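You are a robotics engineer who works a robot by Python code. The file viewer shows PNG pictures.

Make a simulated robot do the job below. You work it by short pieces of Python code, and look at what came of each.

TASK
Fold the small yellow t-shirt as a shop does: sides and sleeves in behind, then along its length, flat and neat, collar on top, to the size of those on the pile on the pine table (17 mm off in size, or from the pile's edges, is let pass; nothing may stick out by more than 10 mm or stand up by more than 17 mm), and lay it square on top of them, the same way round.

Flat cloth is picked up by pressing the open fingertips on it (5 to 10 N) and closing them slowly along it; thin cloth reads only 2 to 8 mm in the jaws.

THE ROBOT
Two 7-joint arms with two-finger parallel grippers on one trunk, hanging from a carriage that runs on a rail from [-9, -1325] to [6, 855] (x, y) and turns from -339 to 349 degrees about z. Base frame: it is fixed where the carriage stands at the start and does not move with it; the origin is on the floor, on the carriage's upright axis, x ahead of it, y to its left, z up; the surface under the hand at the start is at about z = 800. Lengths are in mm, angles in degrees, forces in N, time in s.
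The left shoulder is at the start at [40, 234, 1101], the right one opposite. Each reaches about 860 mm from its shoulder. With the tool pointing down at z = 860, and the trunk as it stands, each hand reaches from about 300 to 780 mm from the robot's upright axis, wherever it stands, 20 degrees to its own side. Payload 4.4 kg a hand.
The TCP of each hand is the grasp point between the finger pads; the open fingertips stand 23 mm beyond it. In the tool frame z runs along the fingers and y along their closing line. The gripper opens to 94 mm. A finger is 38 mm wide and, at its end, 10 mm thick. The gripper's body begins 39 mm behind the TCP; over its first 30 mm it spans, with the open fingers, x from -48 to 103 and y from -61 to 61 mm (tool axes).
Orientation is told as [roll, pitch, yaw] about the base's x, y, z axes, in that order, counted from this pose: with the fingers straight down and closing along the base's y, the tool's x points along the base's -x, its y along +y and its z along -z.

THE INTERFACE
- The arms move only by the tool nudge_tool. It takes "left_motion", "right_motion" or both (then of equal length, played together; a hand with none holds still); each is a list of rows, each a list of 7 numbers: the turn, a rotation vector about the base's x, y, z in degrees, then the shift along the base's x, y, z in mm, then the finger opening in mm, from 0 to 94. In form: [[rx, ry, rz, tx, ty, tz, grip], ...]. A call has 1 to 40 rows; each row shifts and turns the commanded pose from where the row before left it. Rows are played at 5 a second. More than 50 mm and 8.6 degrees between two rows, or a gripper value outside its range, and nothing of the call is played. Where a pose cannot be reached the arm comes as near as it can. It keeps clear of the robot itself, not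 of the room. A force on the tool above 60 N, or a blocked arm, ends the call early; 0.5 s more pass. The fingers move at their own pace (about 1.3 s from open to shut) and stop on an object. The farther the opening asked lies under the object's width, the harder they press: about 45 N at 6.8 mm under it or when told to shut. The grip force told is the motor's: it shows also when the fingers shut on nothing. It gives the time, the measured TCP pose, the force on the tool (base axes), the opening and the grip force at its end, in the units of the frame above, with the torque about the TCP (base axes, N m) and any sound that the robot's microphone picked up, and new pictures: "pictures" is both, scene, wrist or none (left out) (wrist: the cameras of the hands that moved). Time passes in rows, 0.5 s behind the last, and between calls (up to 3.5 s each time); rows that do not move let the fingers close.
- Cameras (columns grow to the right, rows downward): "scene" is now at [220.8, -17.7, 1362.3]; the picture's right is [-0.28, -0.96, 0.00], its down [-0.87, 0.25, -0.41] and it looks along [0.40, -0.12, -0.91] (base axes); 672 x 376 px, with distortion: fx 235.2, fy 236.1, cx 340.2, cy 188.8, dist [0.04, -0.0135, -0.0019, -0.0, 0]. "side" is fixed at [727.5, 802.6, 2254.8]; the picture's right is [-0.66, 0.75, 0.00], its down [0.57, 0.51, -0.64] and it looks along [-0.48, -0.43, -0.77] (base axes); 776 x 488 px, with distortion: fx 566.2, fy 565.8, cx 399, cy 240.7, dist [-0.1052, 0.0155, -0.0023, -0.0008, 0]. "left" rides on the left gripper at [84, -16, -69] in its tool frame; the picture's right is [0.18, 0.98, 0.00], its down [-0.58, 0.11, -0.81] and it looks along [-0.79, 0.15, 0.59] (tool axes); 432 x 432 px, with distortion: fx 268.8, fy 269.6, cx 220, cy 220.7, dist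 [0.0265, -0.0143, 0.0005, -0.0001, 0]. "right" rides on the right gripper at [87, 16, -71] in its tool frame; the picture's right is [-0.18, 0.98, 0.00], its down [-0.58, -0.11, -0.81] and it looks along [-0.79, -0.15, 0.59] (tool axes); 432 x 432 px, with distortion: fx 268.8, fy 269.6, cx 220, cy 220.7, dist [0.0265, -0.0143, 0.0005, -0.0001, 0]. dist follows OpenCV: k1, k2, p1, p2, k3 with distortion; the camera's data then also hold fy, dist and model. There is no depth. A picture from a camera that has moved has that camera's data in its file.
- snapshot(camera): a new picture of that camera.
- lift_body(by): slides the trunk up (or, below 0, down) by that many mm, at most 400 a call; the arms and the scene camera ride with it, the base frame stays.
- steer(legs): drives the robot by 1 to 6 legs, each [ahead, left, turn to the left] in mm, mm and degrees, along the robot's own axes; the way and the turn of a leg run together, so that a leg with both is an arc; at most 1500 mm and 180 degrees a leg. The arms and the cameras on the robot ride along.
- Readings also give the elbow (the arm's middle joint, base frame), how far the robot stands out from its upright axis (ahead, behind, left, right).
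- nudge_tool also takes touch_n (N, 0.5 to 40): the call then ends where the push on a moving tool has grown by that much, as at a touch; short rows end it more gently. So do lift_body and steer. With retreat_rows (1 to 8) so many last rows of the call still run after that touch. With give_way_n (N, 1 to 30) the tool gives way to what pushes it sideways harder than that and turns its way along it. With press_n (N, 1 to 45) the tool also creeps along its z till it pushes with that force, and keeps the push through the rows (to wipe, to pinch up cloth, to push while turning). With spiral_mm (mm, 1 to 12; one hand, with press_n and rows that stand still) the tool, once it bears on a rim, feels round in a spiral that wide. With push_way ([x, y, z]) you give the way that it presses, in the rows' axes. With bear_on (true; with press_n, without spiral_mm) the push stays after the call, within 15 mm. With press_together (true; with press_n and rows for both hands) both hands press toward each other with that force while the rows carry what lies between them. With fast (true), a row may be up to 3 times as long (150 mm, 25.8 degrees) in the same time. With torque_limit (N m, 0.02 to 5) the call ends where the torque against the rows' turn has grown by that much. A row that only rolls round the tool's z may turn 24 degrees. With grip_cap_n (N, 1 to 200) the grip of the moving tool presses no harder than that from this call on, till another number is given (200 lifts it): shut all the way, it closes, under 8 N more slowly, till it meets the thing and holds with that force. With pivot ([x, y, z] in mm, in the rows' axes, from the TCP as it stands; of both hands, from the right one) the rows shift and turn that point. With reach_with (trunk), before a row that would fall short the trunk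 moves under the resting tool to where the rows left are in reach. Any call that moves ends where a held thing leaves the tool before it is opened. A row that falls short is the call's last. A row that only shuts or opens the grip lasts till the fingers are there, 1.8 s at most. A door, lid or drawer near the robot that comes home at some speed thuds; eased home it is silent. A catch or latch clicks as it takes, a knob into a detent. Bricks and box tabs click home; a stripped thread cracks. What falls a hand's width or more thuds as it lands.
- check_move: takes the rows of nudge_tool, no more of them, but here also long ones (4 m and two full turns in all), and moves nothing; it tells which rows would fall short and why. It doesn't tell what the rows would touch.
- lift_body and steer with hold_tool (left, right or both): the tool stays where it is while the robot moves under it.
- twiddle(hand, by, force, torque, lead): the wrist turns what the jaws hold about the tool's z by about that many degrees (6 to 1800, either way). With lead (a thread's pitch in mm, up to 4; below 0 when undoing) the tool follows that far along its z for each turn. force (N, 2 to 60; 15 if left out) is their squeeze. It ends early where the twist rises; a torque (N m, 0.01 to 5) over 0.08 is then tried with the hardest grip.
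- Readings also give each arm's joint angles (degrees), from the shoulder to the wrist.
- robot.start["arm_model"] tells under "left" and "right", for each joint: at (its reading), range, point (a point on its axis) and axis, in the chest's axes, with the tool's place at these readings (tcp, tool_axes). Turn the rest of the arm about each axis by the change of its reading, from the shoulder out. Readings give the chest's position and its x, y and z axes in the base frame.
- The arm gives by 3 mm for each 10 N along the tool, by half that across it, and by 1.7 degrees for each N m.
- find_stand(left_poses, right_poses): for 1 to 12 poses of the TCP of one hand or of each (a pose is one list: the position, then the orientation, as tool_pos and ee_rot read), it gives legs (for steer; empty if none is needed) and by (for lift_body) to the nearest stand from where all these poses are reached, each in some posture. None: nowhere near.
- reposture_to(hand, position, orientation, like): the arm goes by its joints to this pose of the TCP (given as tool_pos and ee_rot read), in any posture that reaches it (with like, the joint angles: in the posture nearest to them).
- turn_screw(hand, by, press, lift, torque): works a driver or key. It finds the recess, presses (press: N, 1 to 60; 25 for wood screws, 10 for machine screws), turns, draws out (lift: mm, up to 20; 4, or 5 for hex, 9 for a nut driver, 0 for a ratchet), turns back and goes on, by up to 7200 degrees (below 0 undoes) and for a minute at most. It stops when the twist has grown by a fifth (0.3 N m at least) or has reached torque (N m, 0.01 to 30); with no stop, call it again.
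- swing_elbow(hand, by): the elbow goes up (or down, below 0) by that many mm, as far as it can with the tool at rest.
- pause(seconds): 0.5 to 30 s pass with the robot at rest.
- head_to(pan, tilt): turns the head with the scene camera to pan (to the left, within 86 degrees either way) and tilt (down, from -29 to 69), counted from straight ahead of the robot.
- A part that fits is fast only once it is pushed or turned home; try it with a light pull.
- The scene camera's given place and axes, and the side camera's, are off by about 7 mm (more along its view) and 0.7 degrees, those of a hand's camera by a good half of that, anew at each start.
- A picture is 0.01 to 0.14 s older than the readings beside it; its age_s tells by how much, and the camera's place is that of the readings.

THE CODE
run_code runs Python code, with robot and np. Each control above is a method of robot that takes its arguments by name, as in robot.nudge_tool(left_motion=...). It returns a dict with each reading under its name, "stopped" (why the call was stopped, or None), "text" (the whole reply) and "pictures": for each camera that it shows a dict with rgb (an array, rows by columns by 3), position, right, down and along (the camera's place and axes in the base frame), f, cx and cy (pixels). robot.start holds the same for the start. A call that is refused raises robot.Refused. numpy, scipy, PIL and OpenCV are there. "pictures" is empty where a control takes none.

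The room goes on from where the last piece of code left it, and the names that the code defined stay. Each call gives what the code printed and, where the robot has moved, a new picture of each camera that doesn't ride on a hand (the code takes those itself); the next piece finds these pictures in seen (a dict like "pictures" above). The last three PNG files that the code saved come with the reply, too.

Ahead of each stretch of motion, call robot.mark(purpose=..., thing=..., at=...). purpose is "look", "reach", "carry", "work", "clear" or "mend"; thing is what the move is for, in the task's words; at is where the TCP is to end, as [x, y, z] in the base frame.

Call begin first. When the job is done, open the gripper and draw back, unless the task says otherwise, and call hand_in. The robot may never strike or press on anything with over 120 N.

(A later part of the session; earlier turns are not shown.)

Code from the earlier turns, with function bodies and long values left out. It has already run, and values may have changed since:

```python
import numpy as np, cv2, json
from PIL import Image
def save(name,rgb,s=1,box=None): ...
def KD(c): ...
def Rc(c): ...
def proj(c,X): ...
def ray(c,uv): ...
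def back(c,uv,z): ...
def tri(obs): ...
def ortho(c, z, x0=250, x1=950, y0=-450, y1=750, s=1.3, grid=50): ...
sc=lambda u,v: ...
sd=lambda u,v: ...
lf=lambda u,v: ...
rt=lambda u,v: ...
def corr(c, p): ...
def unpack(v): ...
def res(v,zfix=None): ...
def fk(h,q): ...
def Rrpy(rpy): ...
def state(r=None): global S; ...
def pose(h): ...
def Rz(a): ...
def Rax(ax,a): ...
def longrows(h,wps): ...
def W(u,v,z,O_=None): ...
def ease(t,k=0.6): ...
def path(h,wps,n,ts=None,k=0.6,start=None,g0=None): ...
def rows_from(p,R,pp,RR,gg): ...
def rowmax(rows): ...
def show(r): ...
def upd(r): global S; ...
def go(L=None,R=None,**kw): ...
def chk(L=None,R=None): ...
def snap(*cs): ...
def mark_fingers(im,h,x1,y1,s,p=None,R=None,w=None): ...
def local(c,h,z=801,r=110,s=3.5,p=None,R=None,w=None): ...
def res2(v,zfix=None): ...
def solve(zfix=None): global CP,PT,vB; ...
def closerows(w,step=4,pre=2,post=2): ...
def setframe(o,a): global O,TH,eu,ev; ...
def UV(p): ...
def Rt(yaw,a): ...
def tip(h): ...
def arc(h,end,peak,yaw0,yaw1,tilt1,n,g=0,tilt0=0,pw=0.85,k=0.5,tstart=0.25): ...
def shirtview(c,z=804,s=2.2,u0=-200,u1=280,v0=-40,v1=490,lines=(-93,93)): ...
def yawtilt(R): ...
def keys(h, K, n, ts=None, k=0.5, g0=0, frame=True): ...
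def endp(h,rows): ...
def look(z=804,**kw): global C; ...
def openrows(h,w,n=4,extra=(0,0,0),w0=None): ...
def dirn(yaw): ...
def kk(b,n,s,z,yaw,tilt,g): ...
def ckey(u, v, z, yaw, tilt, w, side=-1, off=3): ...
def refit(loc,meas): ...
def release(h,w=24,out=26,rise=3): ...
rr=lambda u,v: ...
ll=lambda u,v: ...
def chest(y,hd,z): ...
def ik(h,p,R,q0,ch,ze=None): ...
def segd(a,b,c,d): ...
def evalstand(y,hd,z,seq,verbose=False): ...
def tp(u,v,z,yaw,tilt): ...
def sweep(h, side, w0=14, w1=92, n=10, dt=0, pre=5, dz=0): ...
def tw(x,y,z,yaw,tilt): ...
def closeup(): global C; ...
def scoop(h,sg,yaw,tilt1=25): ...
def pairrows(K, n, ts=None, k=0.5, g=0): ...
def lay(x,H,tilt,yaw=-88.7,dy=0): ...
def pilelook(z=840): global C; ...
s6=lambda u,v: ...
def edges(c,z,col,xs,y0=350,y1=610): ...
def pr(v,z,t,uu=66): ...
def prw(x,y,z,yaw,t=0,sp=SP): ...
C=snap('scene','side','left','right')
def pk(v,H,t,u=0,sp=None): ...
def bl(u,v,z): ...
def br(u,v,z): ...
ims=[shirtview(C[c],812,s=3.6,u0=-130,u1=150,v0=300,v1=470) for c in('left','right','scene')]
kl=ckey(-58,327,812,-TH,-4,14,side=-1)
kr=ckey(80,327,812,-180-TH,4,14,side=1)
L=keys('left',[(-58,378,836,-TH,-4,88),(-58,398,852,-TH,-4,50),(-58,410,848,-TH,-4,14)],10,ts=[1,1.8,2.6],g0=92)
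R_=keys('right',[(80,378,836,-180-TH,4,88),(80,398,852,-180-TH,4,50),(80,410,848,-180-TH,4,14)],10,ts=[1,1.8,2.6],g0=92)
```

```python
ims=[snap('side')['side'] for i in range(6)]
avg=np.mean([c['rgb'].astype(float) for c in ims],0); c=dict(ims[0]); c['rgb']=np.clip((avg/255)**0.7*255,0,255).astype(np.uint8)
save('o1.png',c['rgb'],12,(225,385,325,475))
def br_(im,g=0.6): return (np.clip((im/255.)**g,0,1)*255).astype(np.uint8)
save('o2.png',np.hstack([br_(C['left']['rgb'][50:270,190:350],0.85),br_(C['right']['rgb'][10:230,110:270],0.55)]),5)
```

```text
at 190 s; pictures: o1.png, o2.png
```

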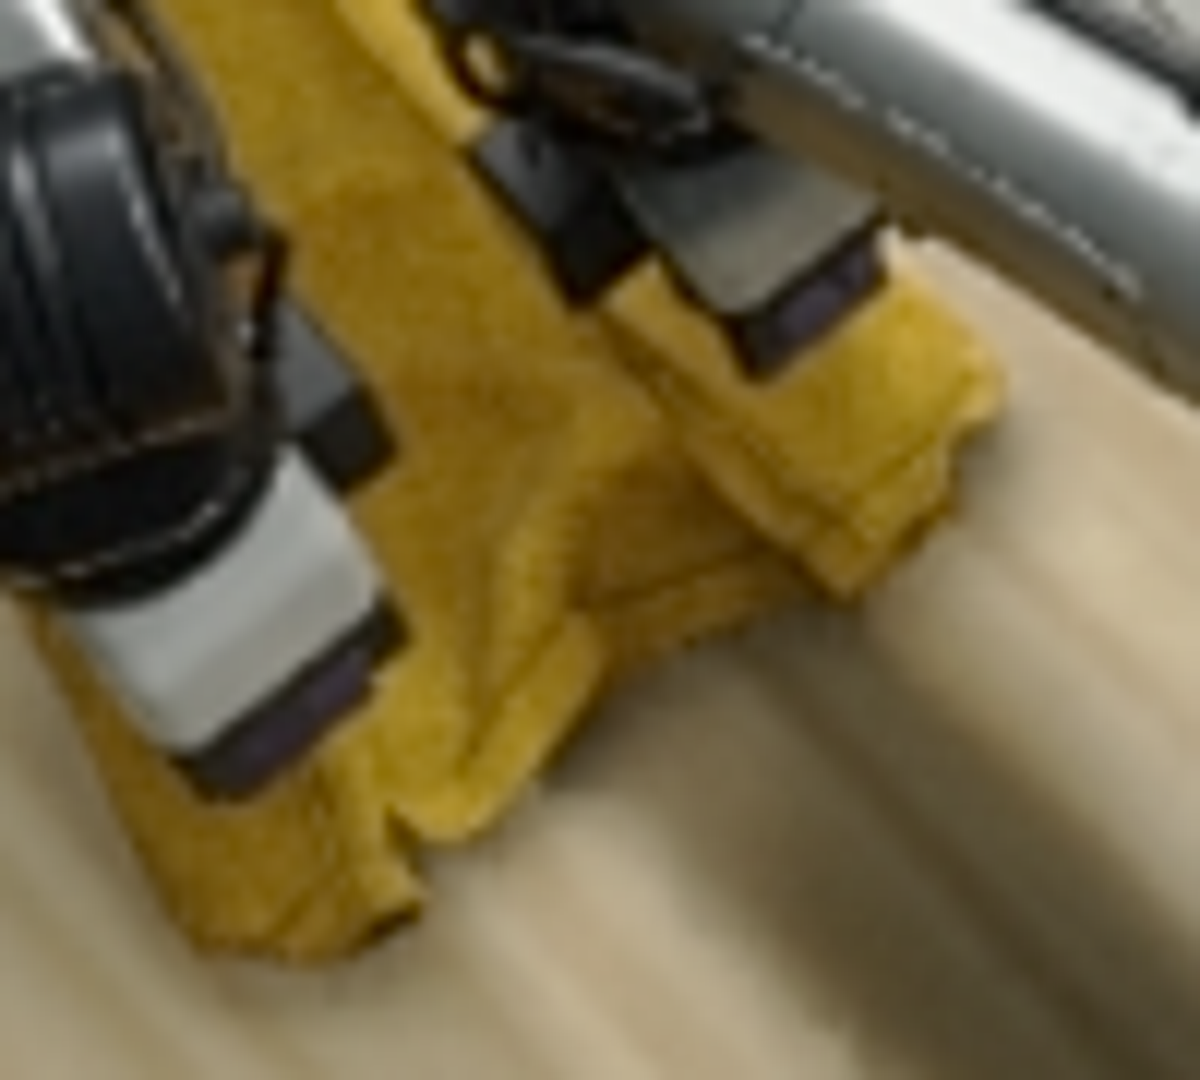

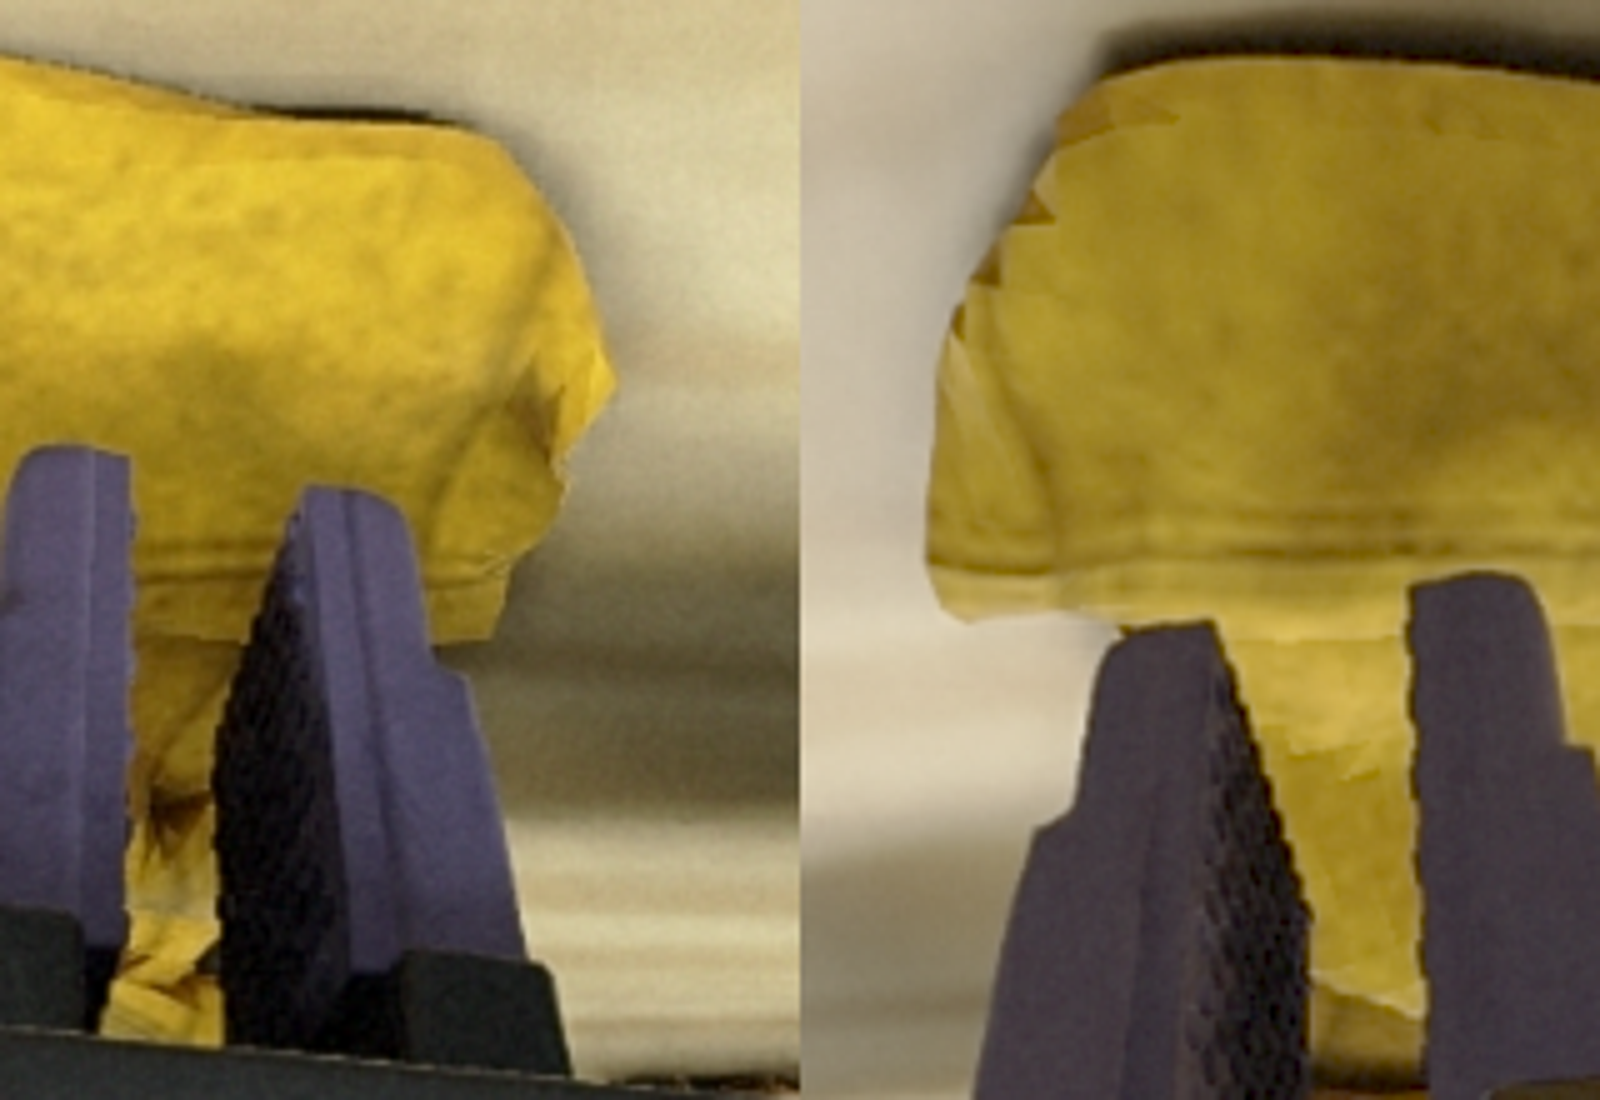

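```python
kl=ckey(-58,378,812,-TH,-3.5,14,side=-1); kr=ckey(80,378,812,-180-TH,3.5,14,side=1)
L=keys('left',[(kl[0],kl[1]+3,826,-TH,-3.5,14),kl],6,g0=14); R_=keys('right',[(kr[0],kr[1]+3,826,-180-TH,3.5,14),kr],6,g0=14)
if chk(L,R_):
    r=go(L,R_)
    r=go(sweep('left',-1),sweep('right',1),press_n=5)
    look(z=806,u0=-200,u1=200,v0=-20,v1=520,s=2.2)
    print(UV(tip('left')),tip('left')[2],UV(tip('right')),tip('right')[2])
    save('o1.png',br_(C['side']['rgb'],0.7),12,(225,385,325,485))
```

```text
L (np.float64(0.4), np.float64(10.9))
R (np.float64(0.4), np.float64(11.0))
every row is in reach
stopped: None t 191.7
left [451.4, 145.6, 835.2] [3.4, 0.0, -4.8] F [0.6, 0.4, 2.1] w 14.3 gf 0.1 q [85.6, 24.9, -102.2, 108.5, 81.1, -81.3, 79.9] elb [390.0, 449.0, 1069.0]
right [588.9, 133.4, 835.6] [-3.5, -0.3, 175.1] F [0.9, 1.1, 0.6] w 14.3 gf 0.1 q [73.3, 4.2, -79.7, 66.3, -107.1, 88.3, 65.5] elb [404.0, -146.0, 1000.0]
chest [0.8, 82.7, 1102.4] [-0.3, 82.8, 0.3]
stopped: None t 195.8
left [454.6, 184.5, 830.1] [2.9, -0.1, -4.8] F [1.5, -2.8, 5.4] w 92.4 gf 0.2 q [85.2, 30.7, -102.6, 110.8, 79.8, -80.3, 76.6] elb [374.0, 484.0, 1067.0]
right [592.2, 172.0, 830.8] [-3.2, 0.2, 175.2] F [0.0, -0.8, 3.5] w 91.8 gf 0.5 q [73.7, -2.3, -80.5, 58.6, -107.9, 87.0, 64.6] elb [401.0, -104.0, 1003.0]
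chest [1.2, 82.8, 1102.4] [-0.3, 82.8, 0.3]
[-57.7197343  427.25141616] 807.1294897708959 [ 80.48575157 426.91200876] 807.836002329199
at 196 s; pictures: scene, side, lr.png, o2.png, o1.png
```

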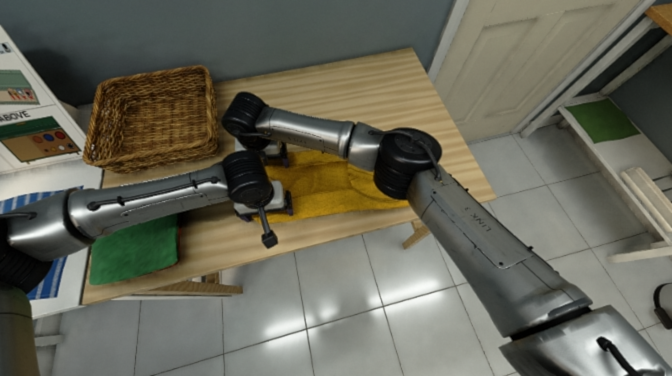

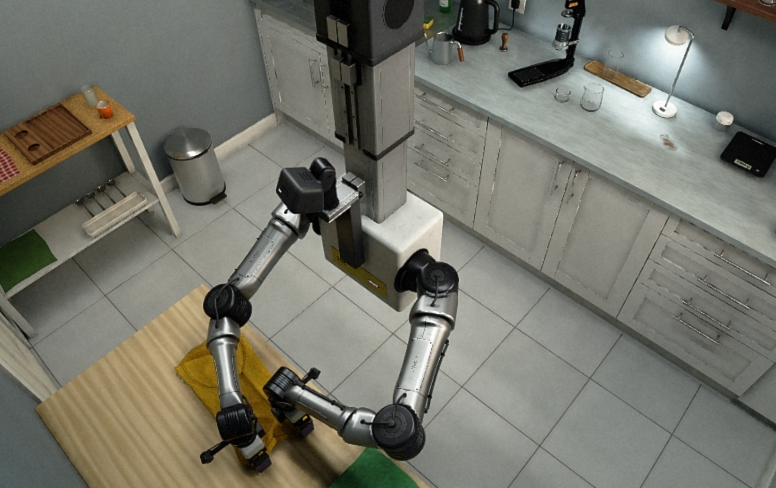

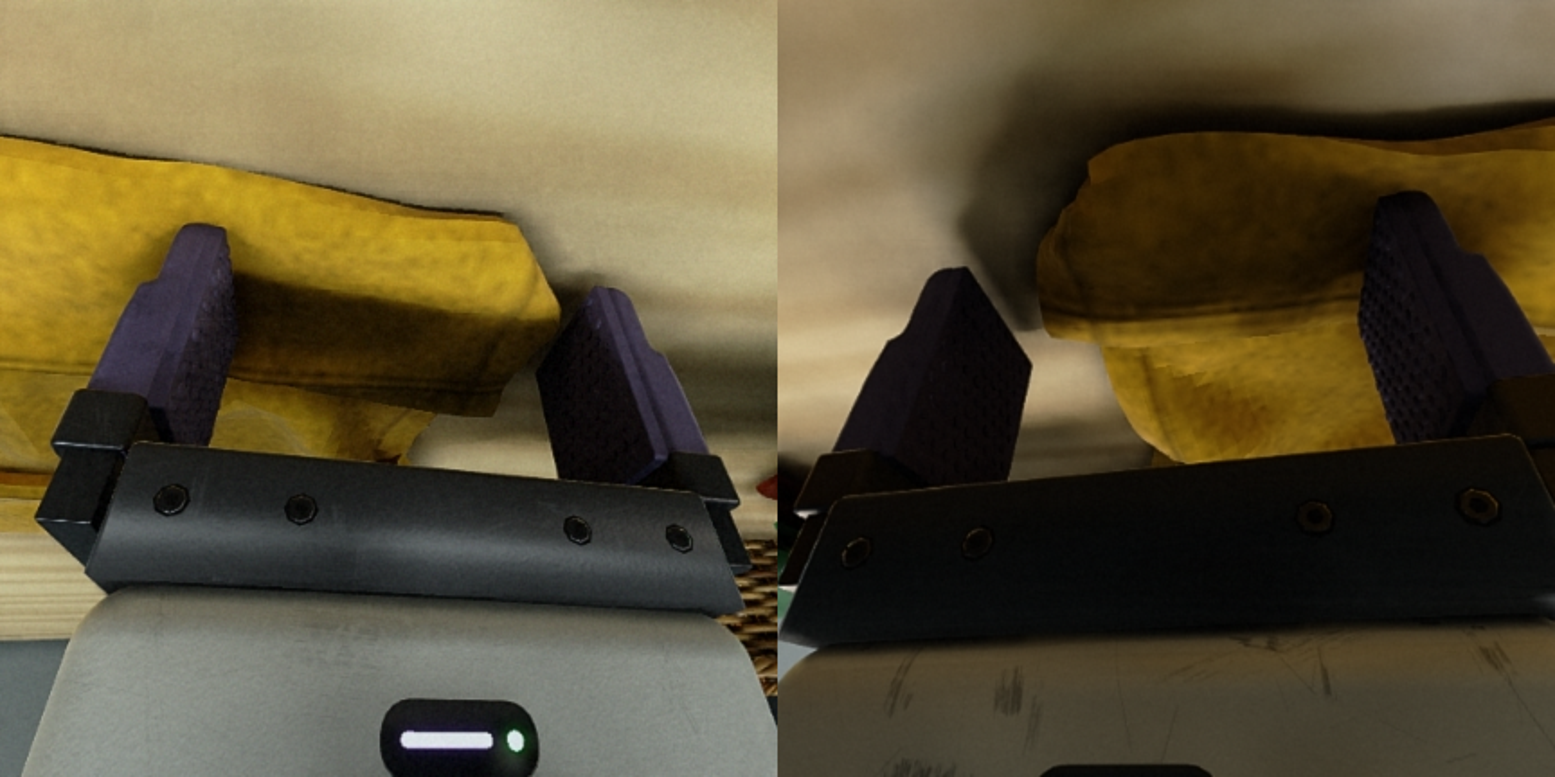

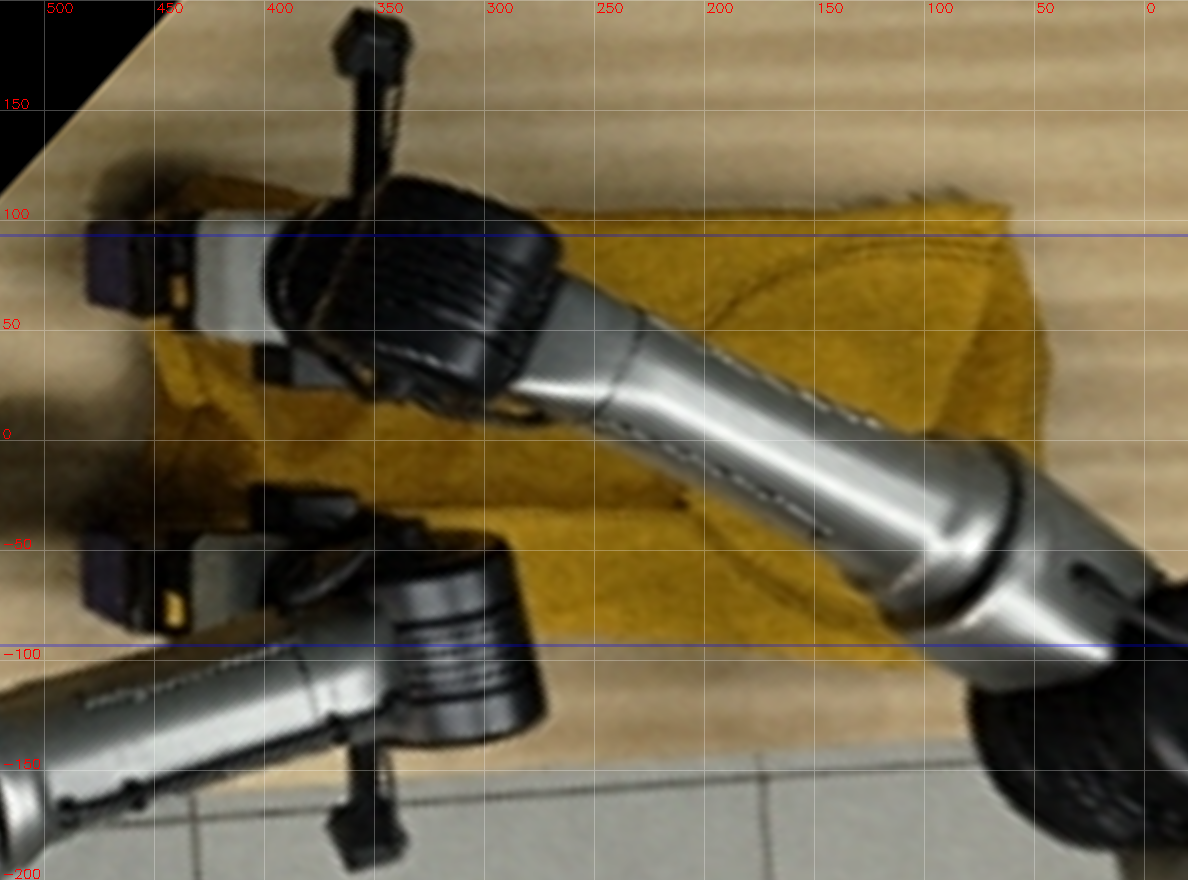

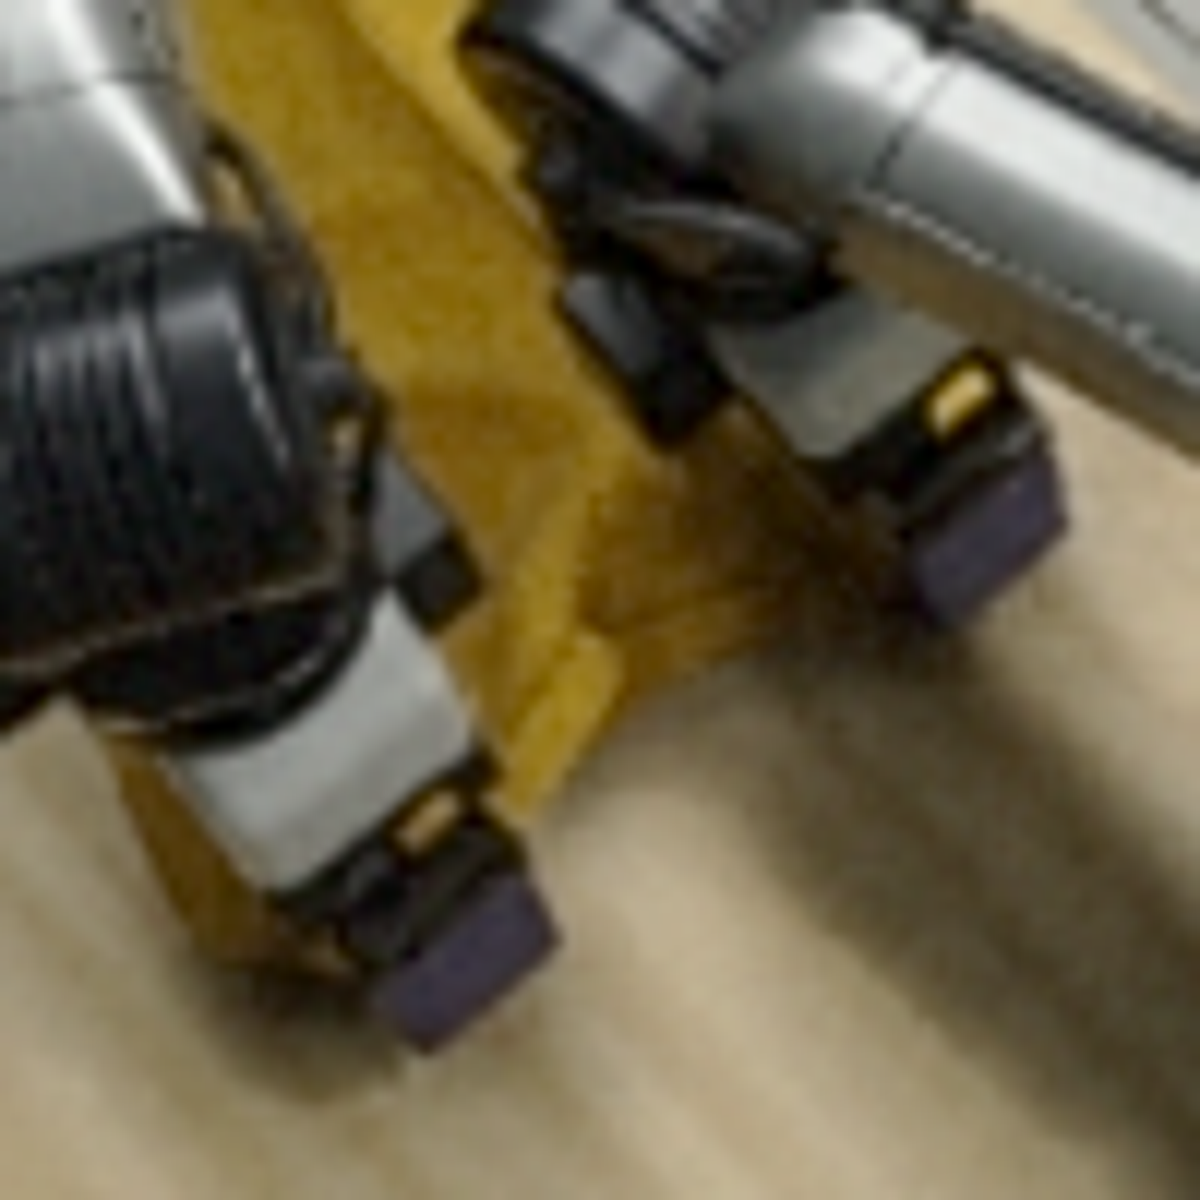

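```python
YS=-90-TH
robot.mark(purpose="mend",thing="hem corners of the yellow t-shirt",at=[float(x) for x in W(-48,446,875)])
L=keys('left',[(-60,430,838,-TH-3,-2,86),(-66,438,862,-TH-45,0,50),(-50,446,852,YS,0,30)],18,ts=[0.7,2,3.3],g0=92,k=0.3)
R_=keys('right',[(82,428,838,-180-TH+3,2,86),(96,428,862,-180-TH+45,0,50),(90,438,852,YS,0,30)],18,ts=[0.7,2,3.3],g0=92,k=0.3)
seq=[(tp(-50,446,852,YS,0),tp(90,438,852,YS,0)),(tp(-50,446,806,YS,0),tp(90,438,806,YS,0)),(tp(-120,455,840,YS,-10),tp(140,450,840,YS,0)),(tp(-120,455,840,YS,-10),tp(140,450,808,YS,0)),(tp(-120,455,840,YS,-10),tp(140,450,808,YS,15)),(tp(-120,455,840,YS,-10),tp(140,450,808,YS,-15))]
print(Rt(YS,15)[:,2])
evalstand(82.8,0.3,1102,seq,True)
chk(L,R_)
```

```text
[-0.25783416  0.02255757 -0.96592583]
0.0 122 [  95.   34. -107.  112.   89.  -75.  -18.] [  95.   -9. -116.   52.  -69.   73.  -28.]
0.0 122 [  91.   33. -110.  110.   84.  -71.  -17.] [  92.  -11. -120.   49.  -67.   69.  -30.]
2.3 175 [  94.   39. -111.  131.   70.  -74.    0.] [ 84. -23. -98.  12. -85.  83. -49.]
5.4 172 [  94.   39. -111.  131.   70.  -74.    0.] [ 80. -23. -94.  12. -92.  80. -49.]
34.8 185 [  94.   39. -111.  131.   70.  -74.    0.] [ 80. -22. -92.  10. -85.  85. -53.]
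0.0 197 [  94.   39. -111.  131.   70.  -74.    0.] [  92.  -14. -125.   44.  -77.   60.  -26.]
L (np.float64(8.7), np.float64(7.6))
R (np.float64(8.7), np.float64(7.4))
every row is in reach
at 196 s; pictures: scene, side
```

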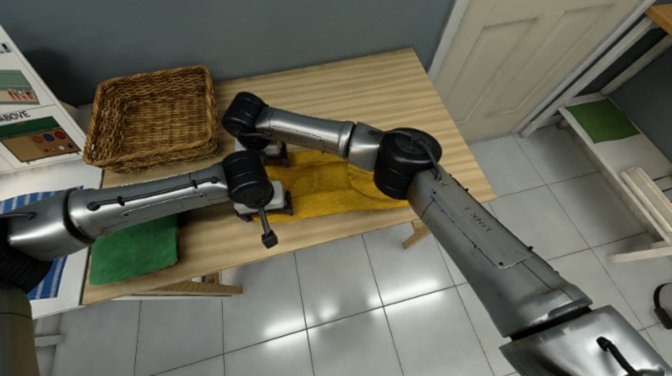

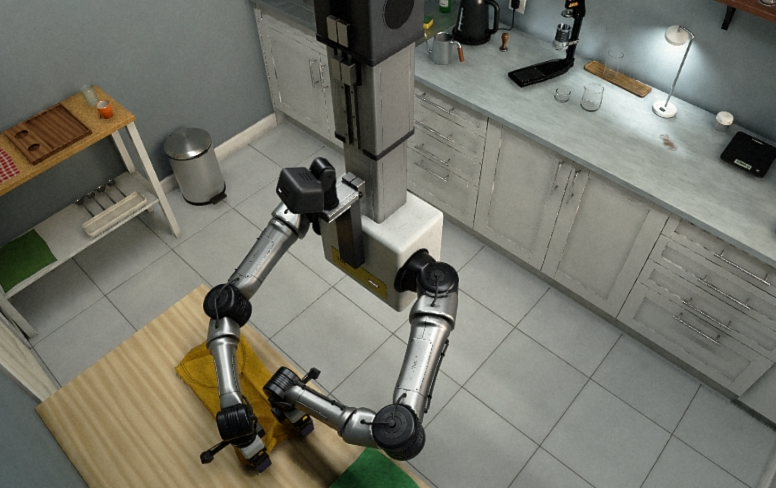

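```python
L=keys('left',[(-60,430,838,-TH-3,-2,86),(-66,438,862,-TH-45,0,50),(-50,446,852,YS,0,30)],20,ts=[0.7,2,3.3],g0=92,k=0.3)
R_=keys('right',[(82,428,838,-180-TH+3,2,86),(96,428,862,-180-TH+45,0,50),(90,438,852,YS,0,30)],20,ts=[0.7,2,3.3],g0=92,k=0.3)
if chk(L,R_):
    r=go(L,R_)
    look(z=806,u0=-200,u1=200,v0=-20,v1=520,s=2.2)
    ims=[shirtview(C[c],811,s=3.6,u0=-130,u1=150,v0=320,v1=490) for c in('left','right','side')]
    Image.fromarray(br_(np.hstack(ims),0.75)).save('o2.png')
```

```text
L (np.float64(7.8), np.float64(6.8))
R (np.float64(7.9), np.float64(6.7))
every row is in reach
stopped: None t 200.3
left [463.4, 204.0, 873.7] [0.5, 0.2, -95.1] F [0.0, 1.0, 0.3] w 31.3 gf 0.0 q [90.5, 35.0, -101.7, 112.6, 85.4, -79.3, -17.4] elb [363.0, 509.0, 1098.0]
right [602.5, 184.0, 872.9] [-0.3, -0.3, -95.3] F [0.8, -0.2, 0.7] w 29.8 gf 0.1 q [80.9, -6.6, -85.0, 51.6, -100.6, 89.5, -26.5] elb [406.0, -76.0, 1046.0]
chest [0.9, 82.7, 1101.7] [-0.3, 82.8, 0.3]
at 200 s; pictures: scene, side, lr.png, o1.png, o2.png
```

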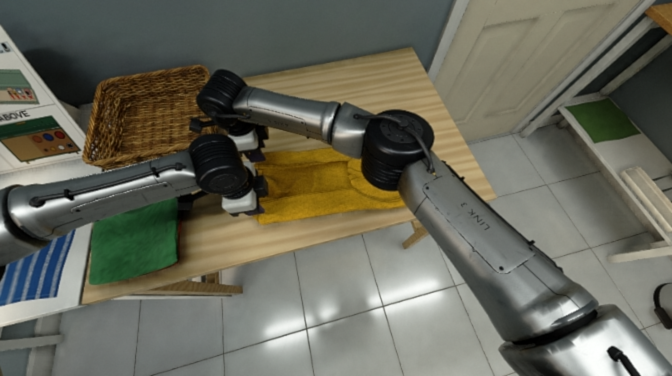

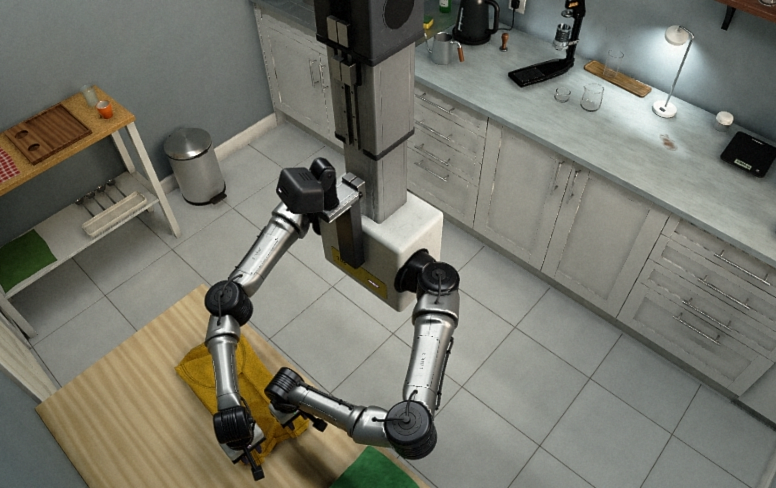

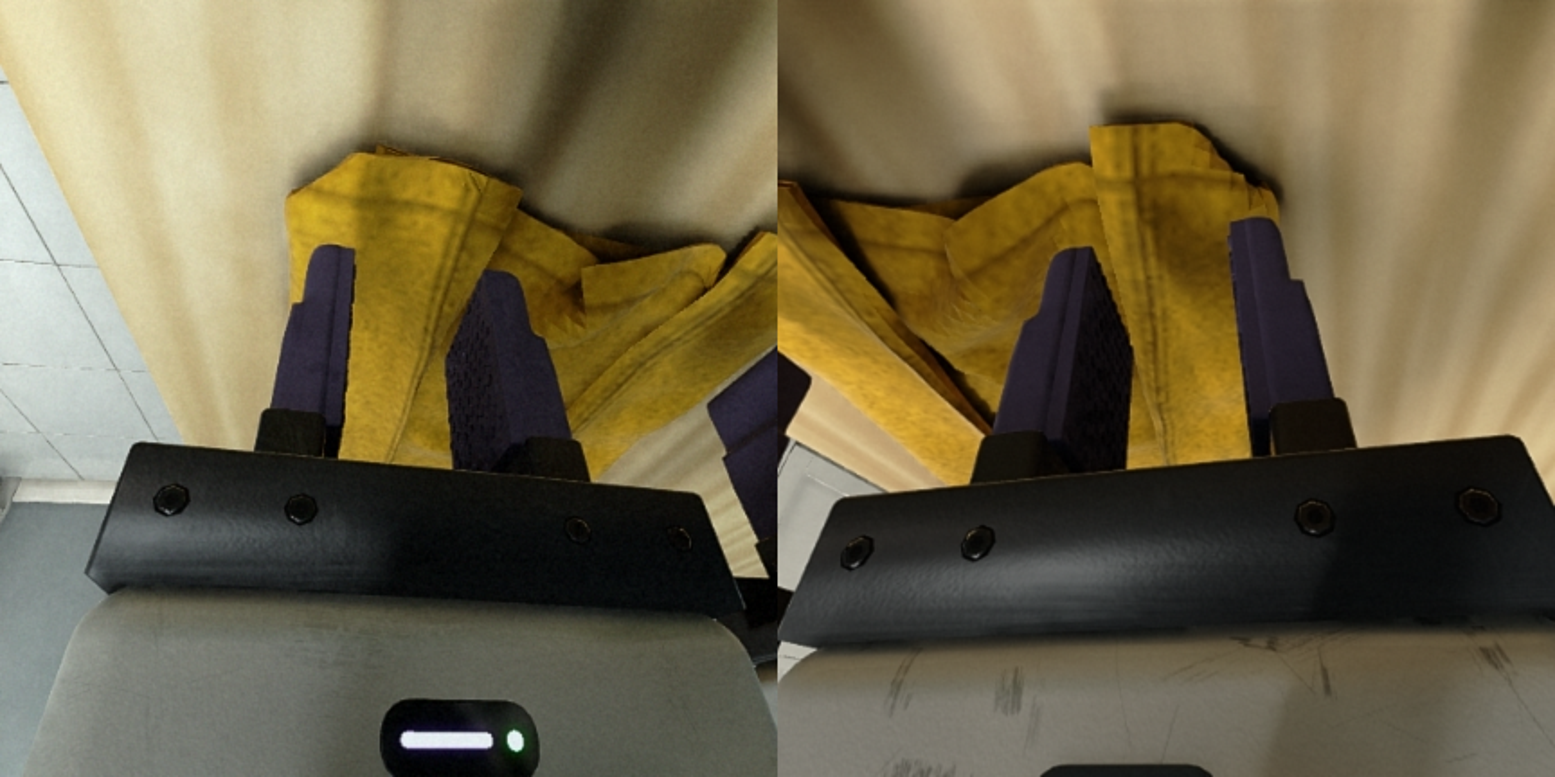

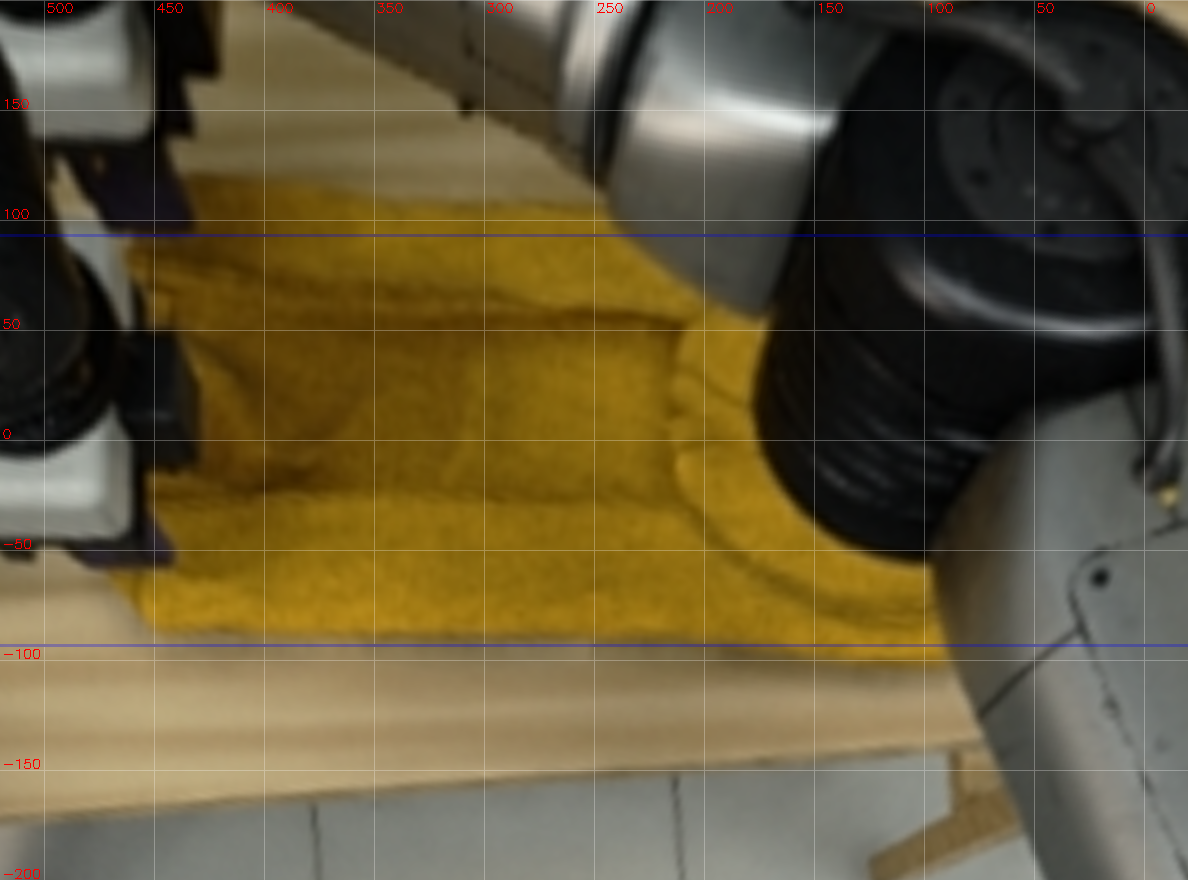

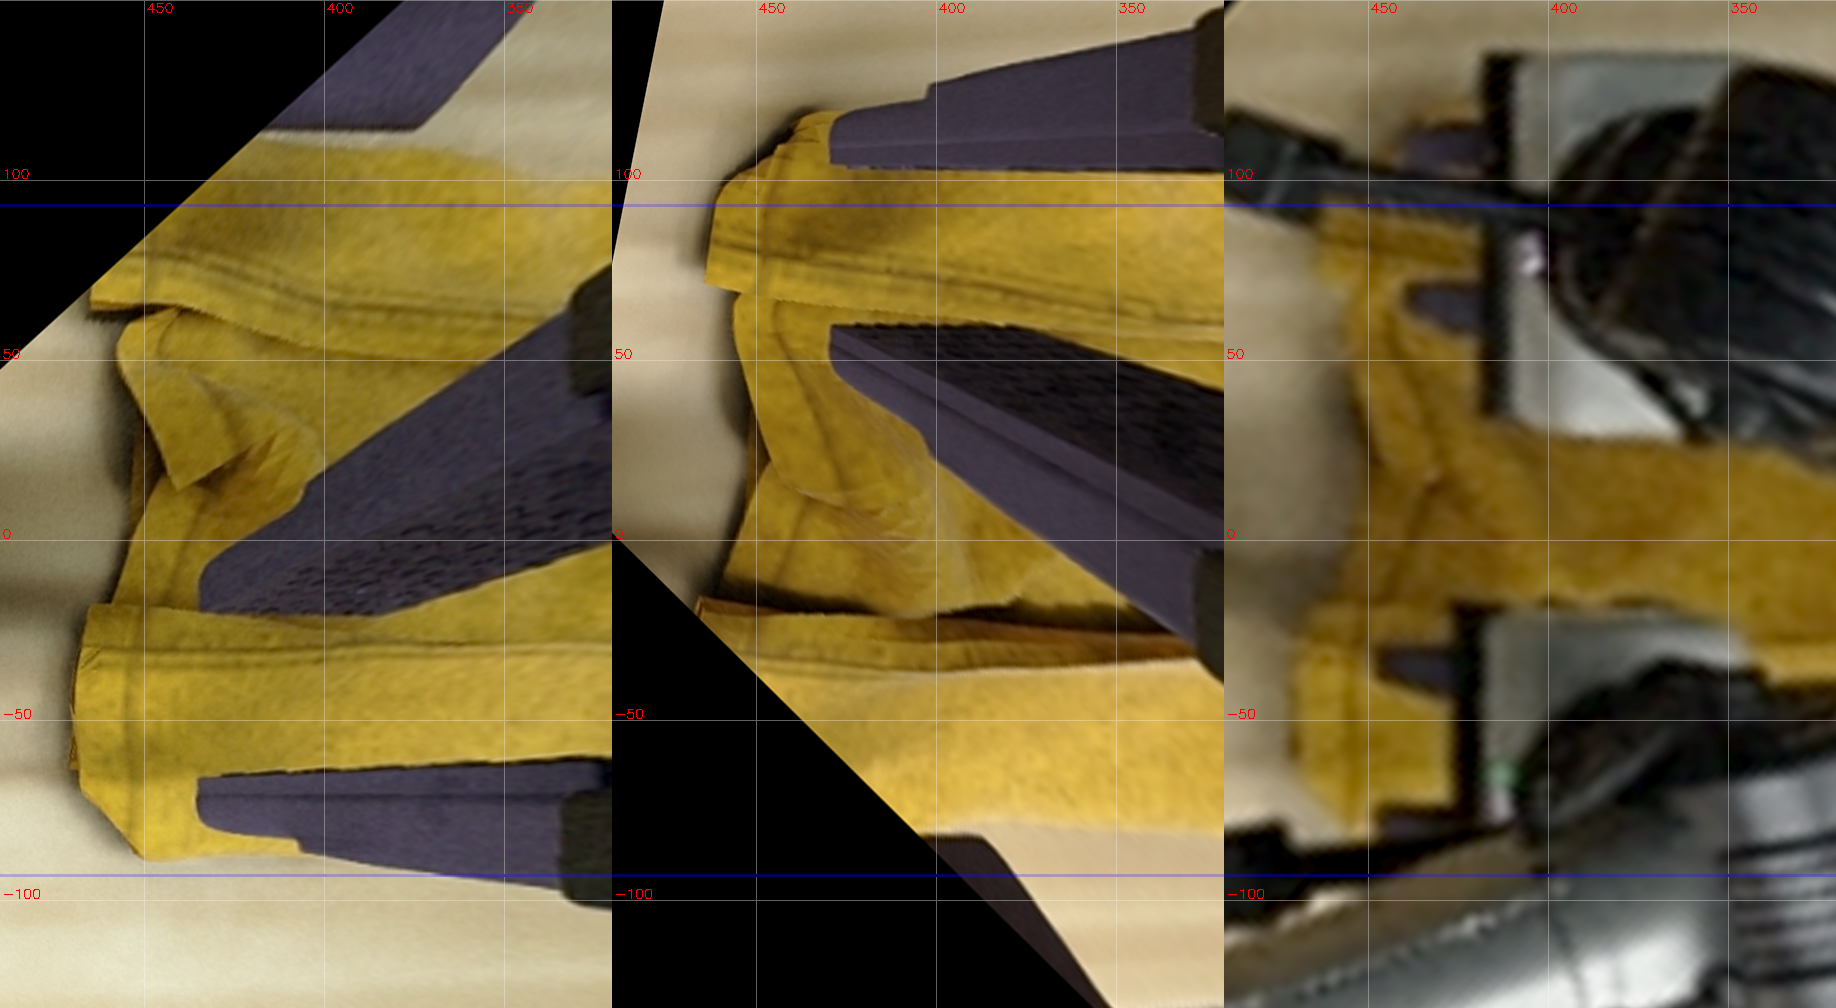

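```python
L=keys('left',[(-43,450,815,YS,0,30)],5,g0=30); R_=keys('right',[(91,447,815,YS,0,30)],5,g0=30)
if chk(L,R_):
    r=go(L,R_)
    c=closerows(30,pre=6); r=go(c,c,press_n=6)
    closeup()
```

```text
L (np.float64(0.2), np.float64(9.3))
R (np.float64(0.3), np.float64(9.2))
every row is in reach
stopped: None t 202.4
left [471.1, 207.0, 837.7] [0.2, 0.2, -95.0] F [0.1, 1.0, 1.4] w 29.4 gf 0.0 q [87.0, 34.4, -103.1, 109.5, 82.3, -77.1, -19.0] elb [364.0, 506.0, 1077.0]
right [604.6, 192.3, 838.0] [0.2, 0.1, -94.8] F [-0.1, -0.2, 2.0] w 29.8 gf 0.0 q [78.3, -8.8, -86.6, 47.4, -102.2, 85.9, -28.6] elb [400.0, -62.0, 1029.0]
chest [0.9, 82.8, 1101.7] [-0.3, 82.8, 0.3]
stopped: None t 208.2
left [472.3, 207.7, 828.9] [0.3, -0.1, -95.1] F [-0.2, -1.4, 5.9] w 2.5 gf 45.3 q [85.9, 34.5, -103.2, 109.1, 81.3, -76.3, -19.3] elb [363.0, 506.0, 1071.0]
right [605.4, 192.9, 828.6] [0.3, 0.2, -94.8] F [1.6, 0.0, 5.8] w 2.2 gf 42.4 q [77.5, -9.0, -87.0, 46.6, -102.5, 84.9, -29.0] elb [398.0, -60.0, 1025.0]
chest [1.4, 82.9, 1101.8] [-0.3, 82.8, 0.3]
left [-40.77479252 450.69949699] 805.906895253644
right [ 90.75845678 447.67565135] 805.5946958751339
at 208 s; pictures: scene, side, lr.png
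```

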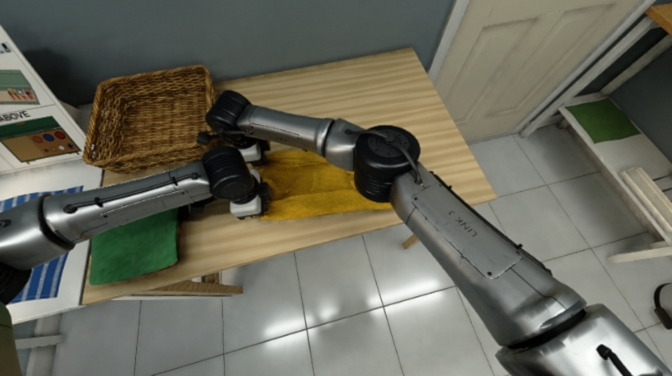

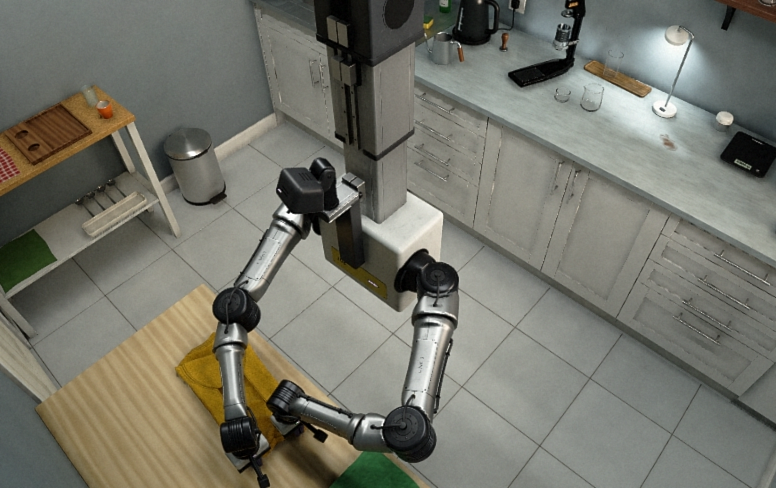

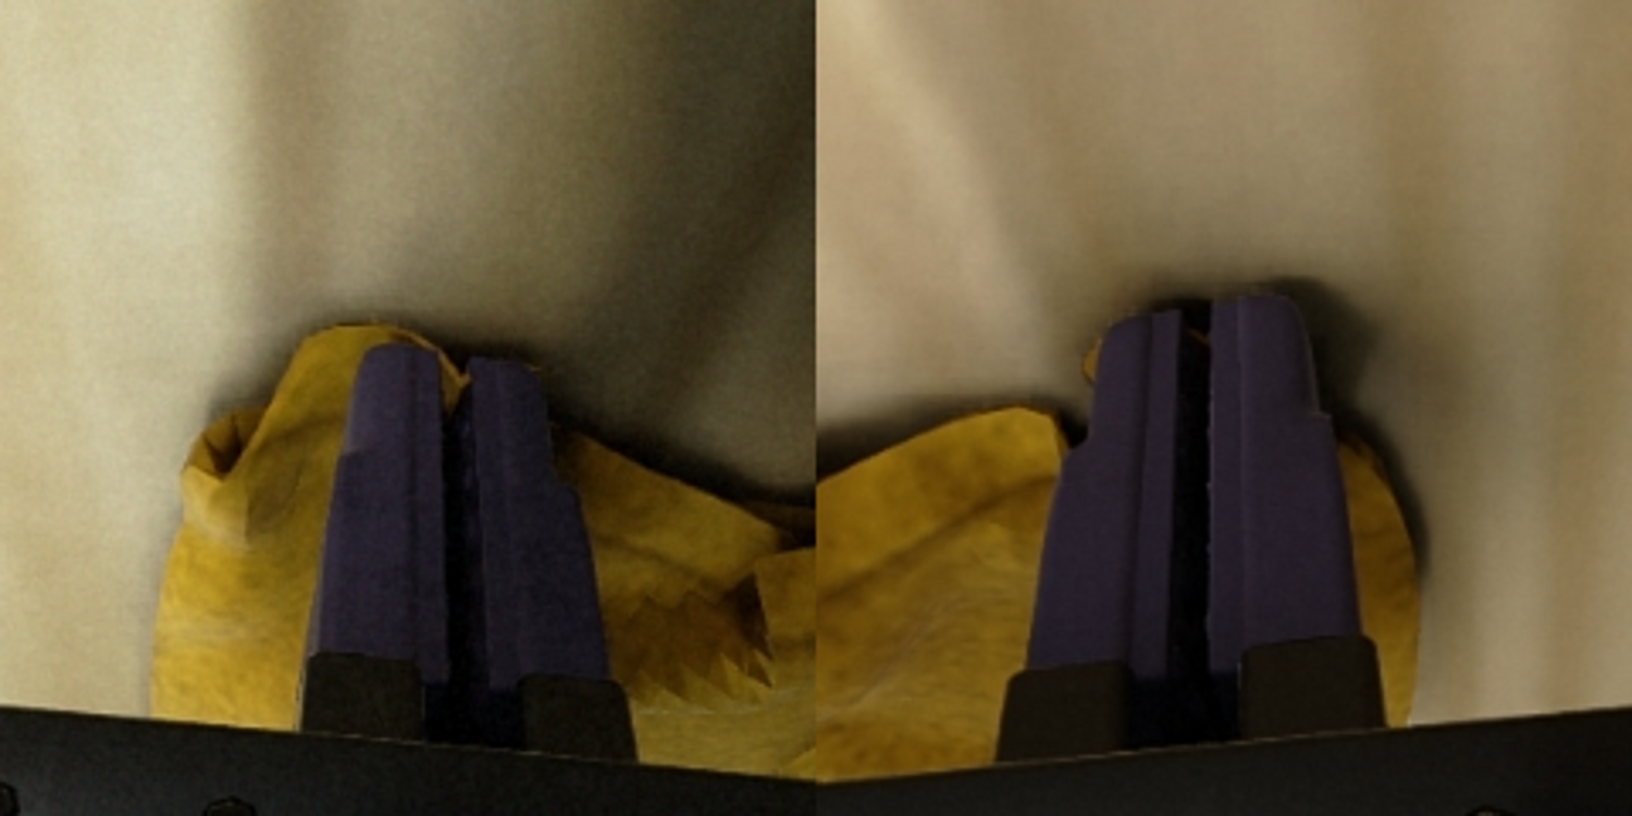

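```python
robot.mark(purpose="mend",thing="hem of the yellow t-shirt: stretch it straight",at=[float(x) for x in W(-112,450,880)])
L=keys('left',[(-52,450,838,YS,0,0),(-112,450,858,YS,4,0)],11,ts=[1,2.2]); R_=keys('right',[(98,447,838,YS,-3,0),(132,447,858,YS,-10,0)],11,ts=[1,2.2])
if chk(L,R_):
    r=go(L,R_)
    look(z=806,u0=-200,u1=200,v0=-20,v1=520,s=2.2)
    save('o1.png',br_(C['side']['rgb'],0.7),8,(195,365,345,485))
```

```text
L (np.float64(0.9), np.float64(12.5))
R (np.float64(1.4), np.float64(7.5))
every row is in reach
stopped: None t 210.9
left [402.9, 212.3, 879.2] [-4.2, 0.2, -95.0] F [0.4, -1.2, 0.8] w 2.5 gf 44.5 q [89.4, 38.4, -100.2, 122.4, 88.0, -82.4, -11.4] elb [351.0, 527.0, 1093.0]
right [640.7, 188.6, 878.7] [9.5, 0.1, -95.1] F [-1.7, 0.8, 1.4] w 2.2 gf 41.7 q [82.7, -9.2, -87.7, 45.8, -105.9, 82.7, -28.9] elb [404.0, -59.0, 1057.0]
chest [0.9, 82.5, 1101.7] [-0.3, 82.8, 0.3]
at 211 s; pictures: scene, side, lr.png, o2.png, o1.png
```

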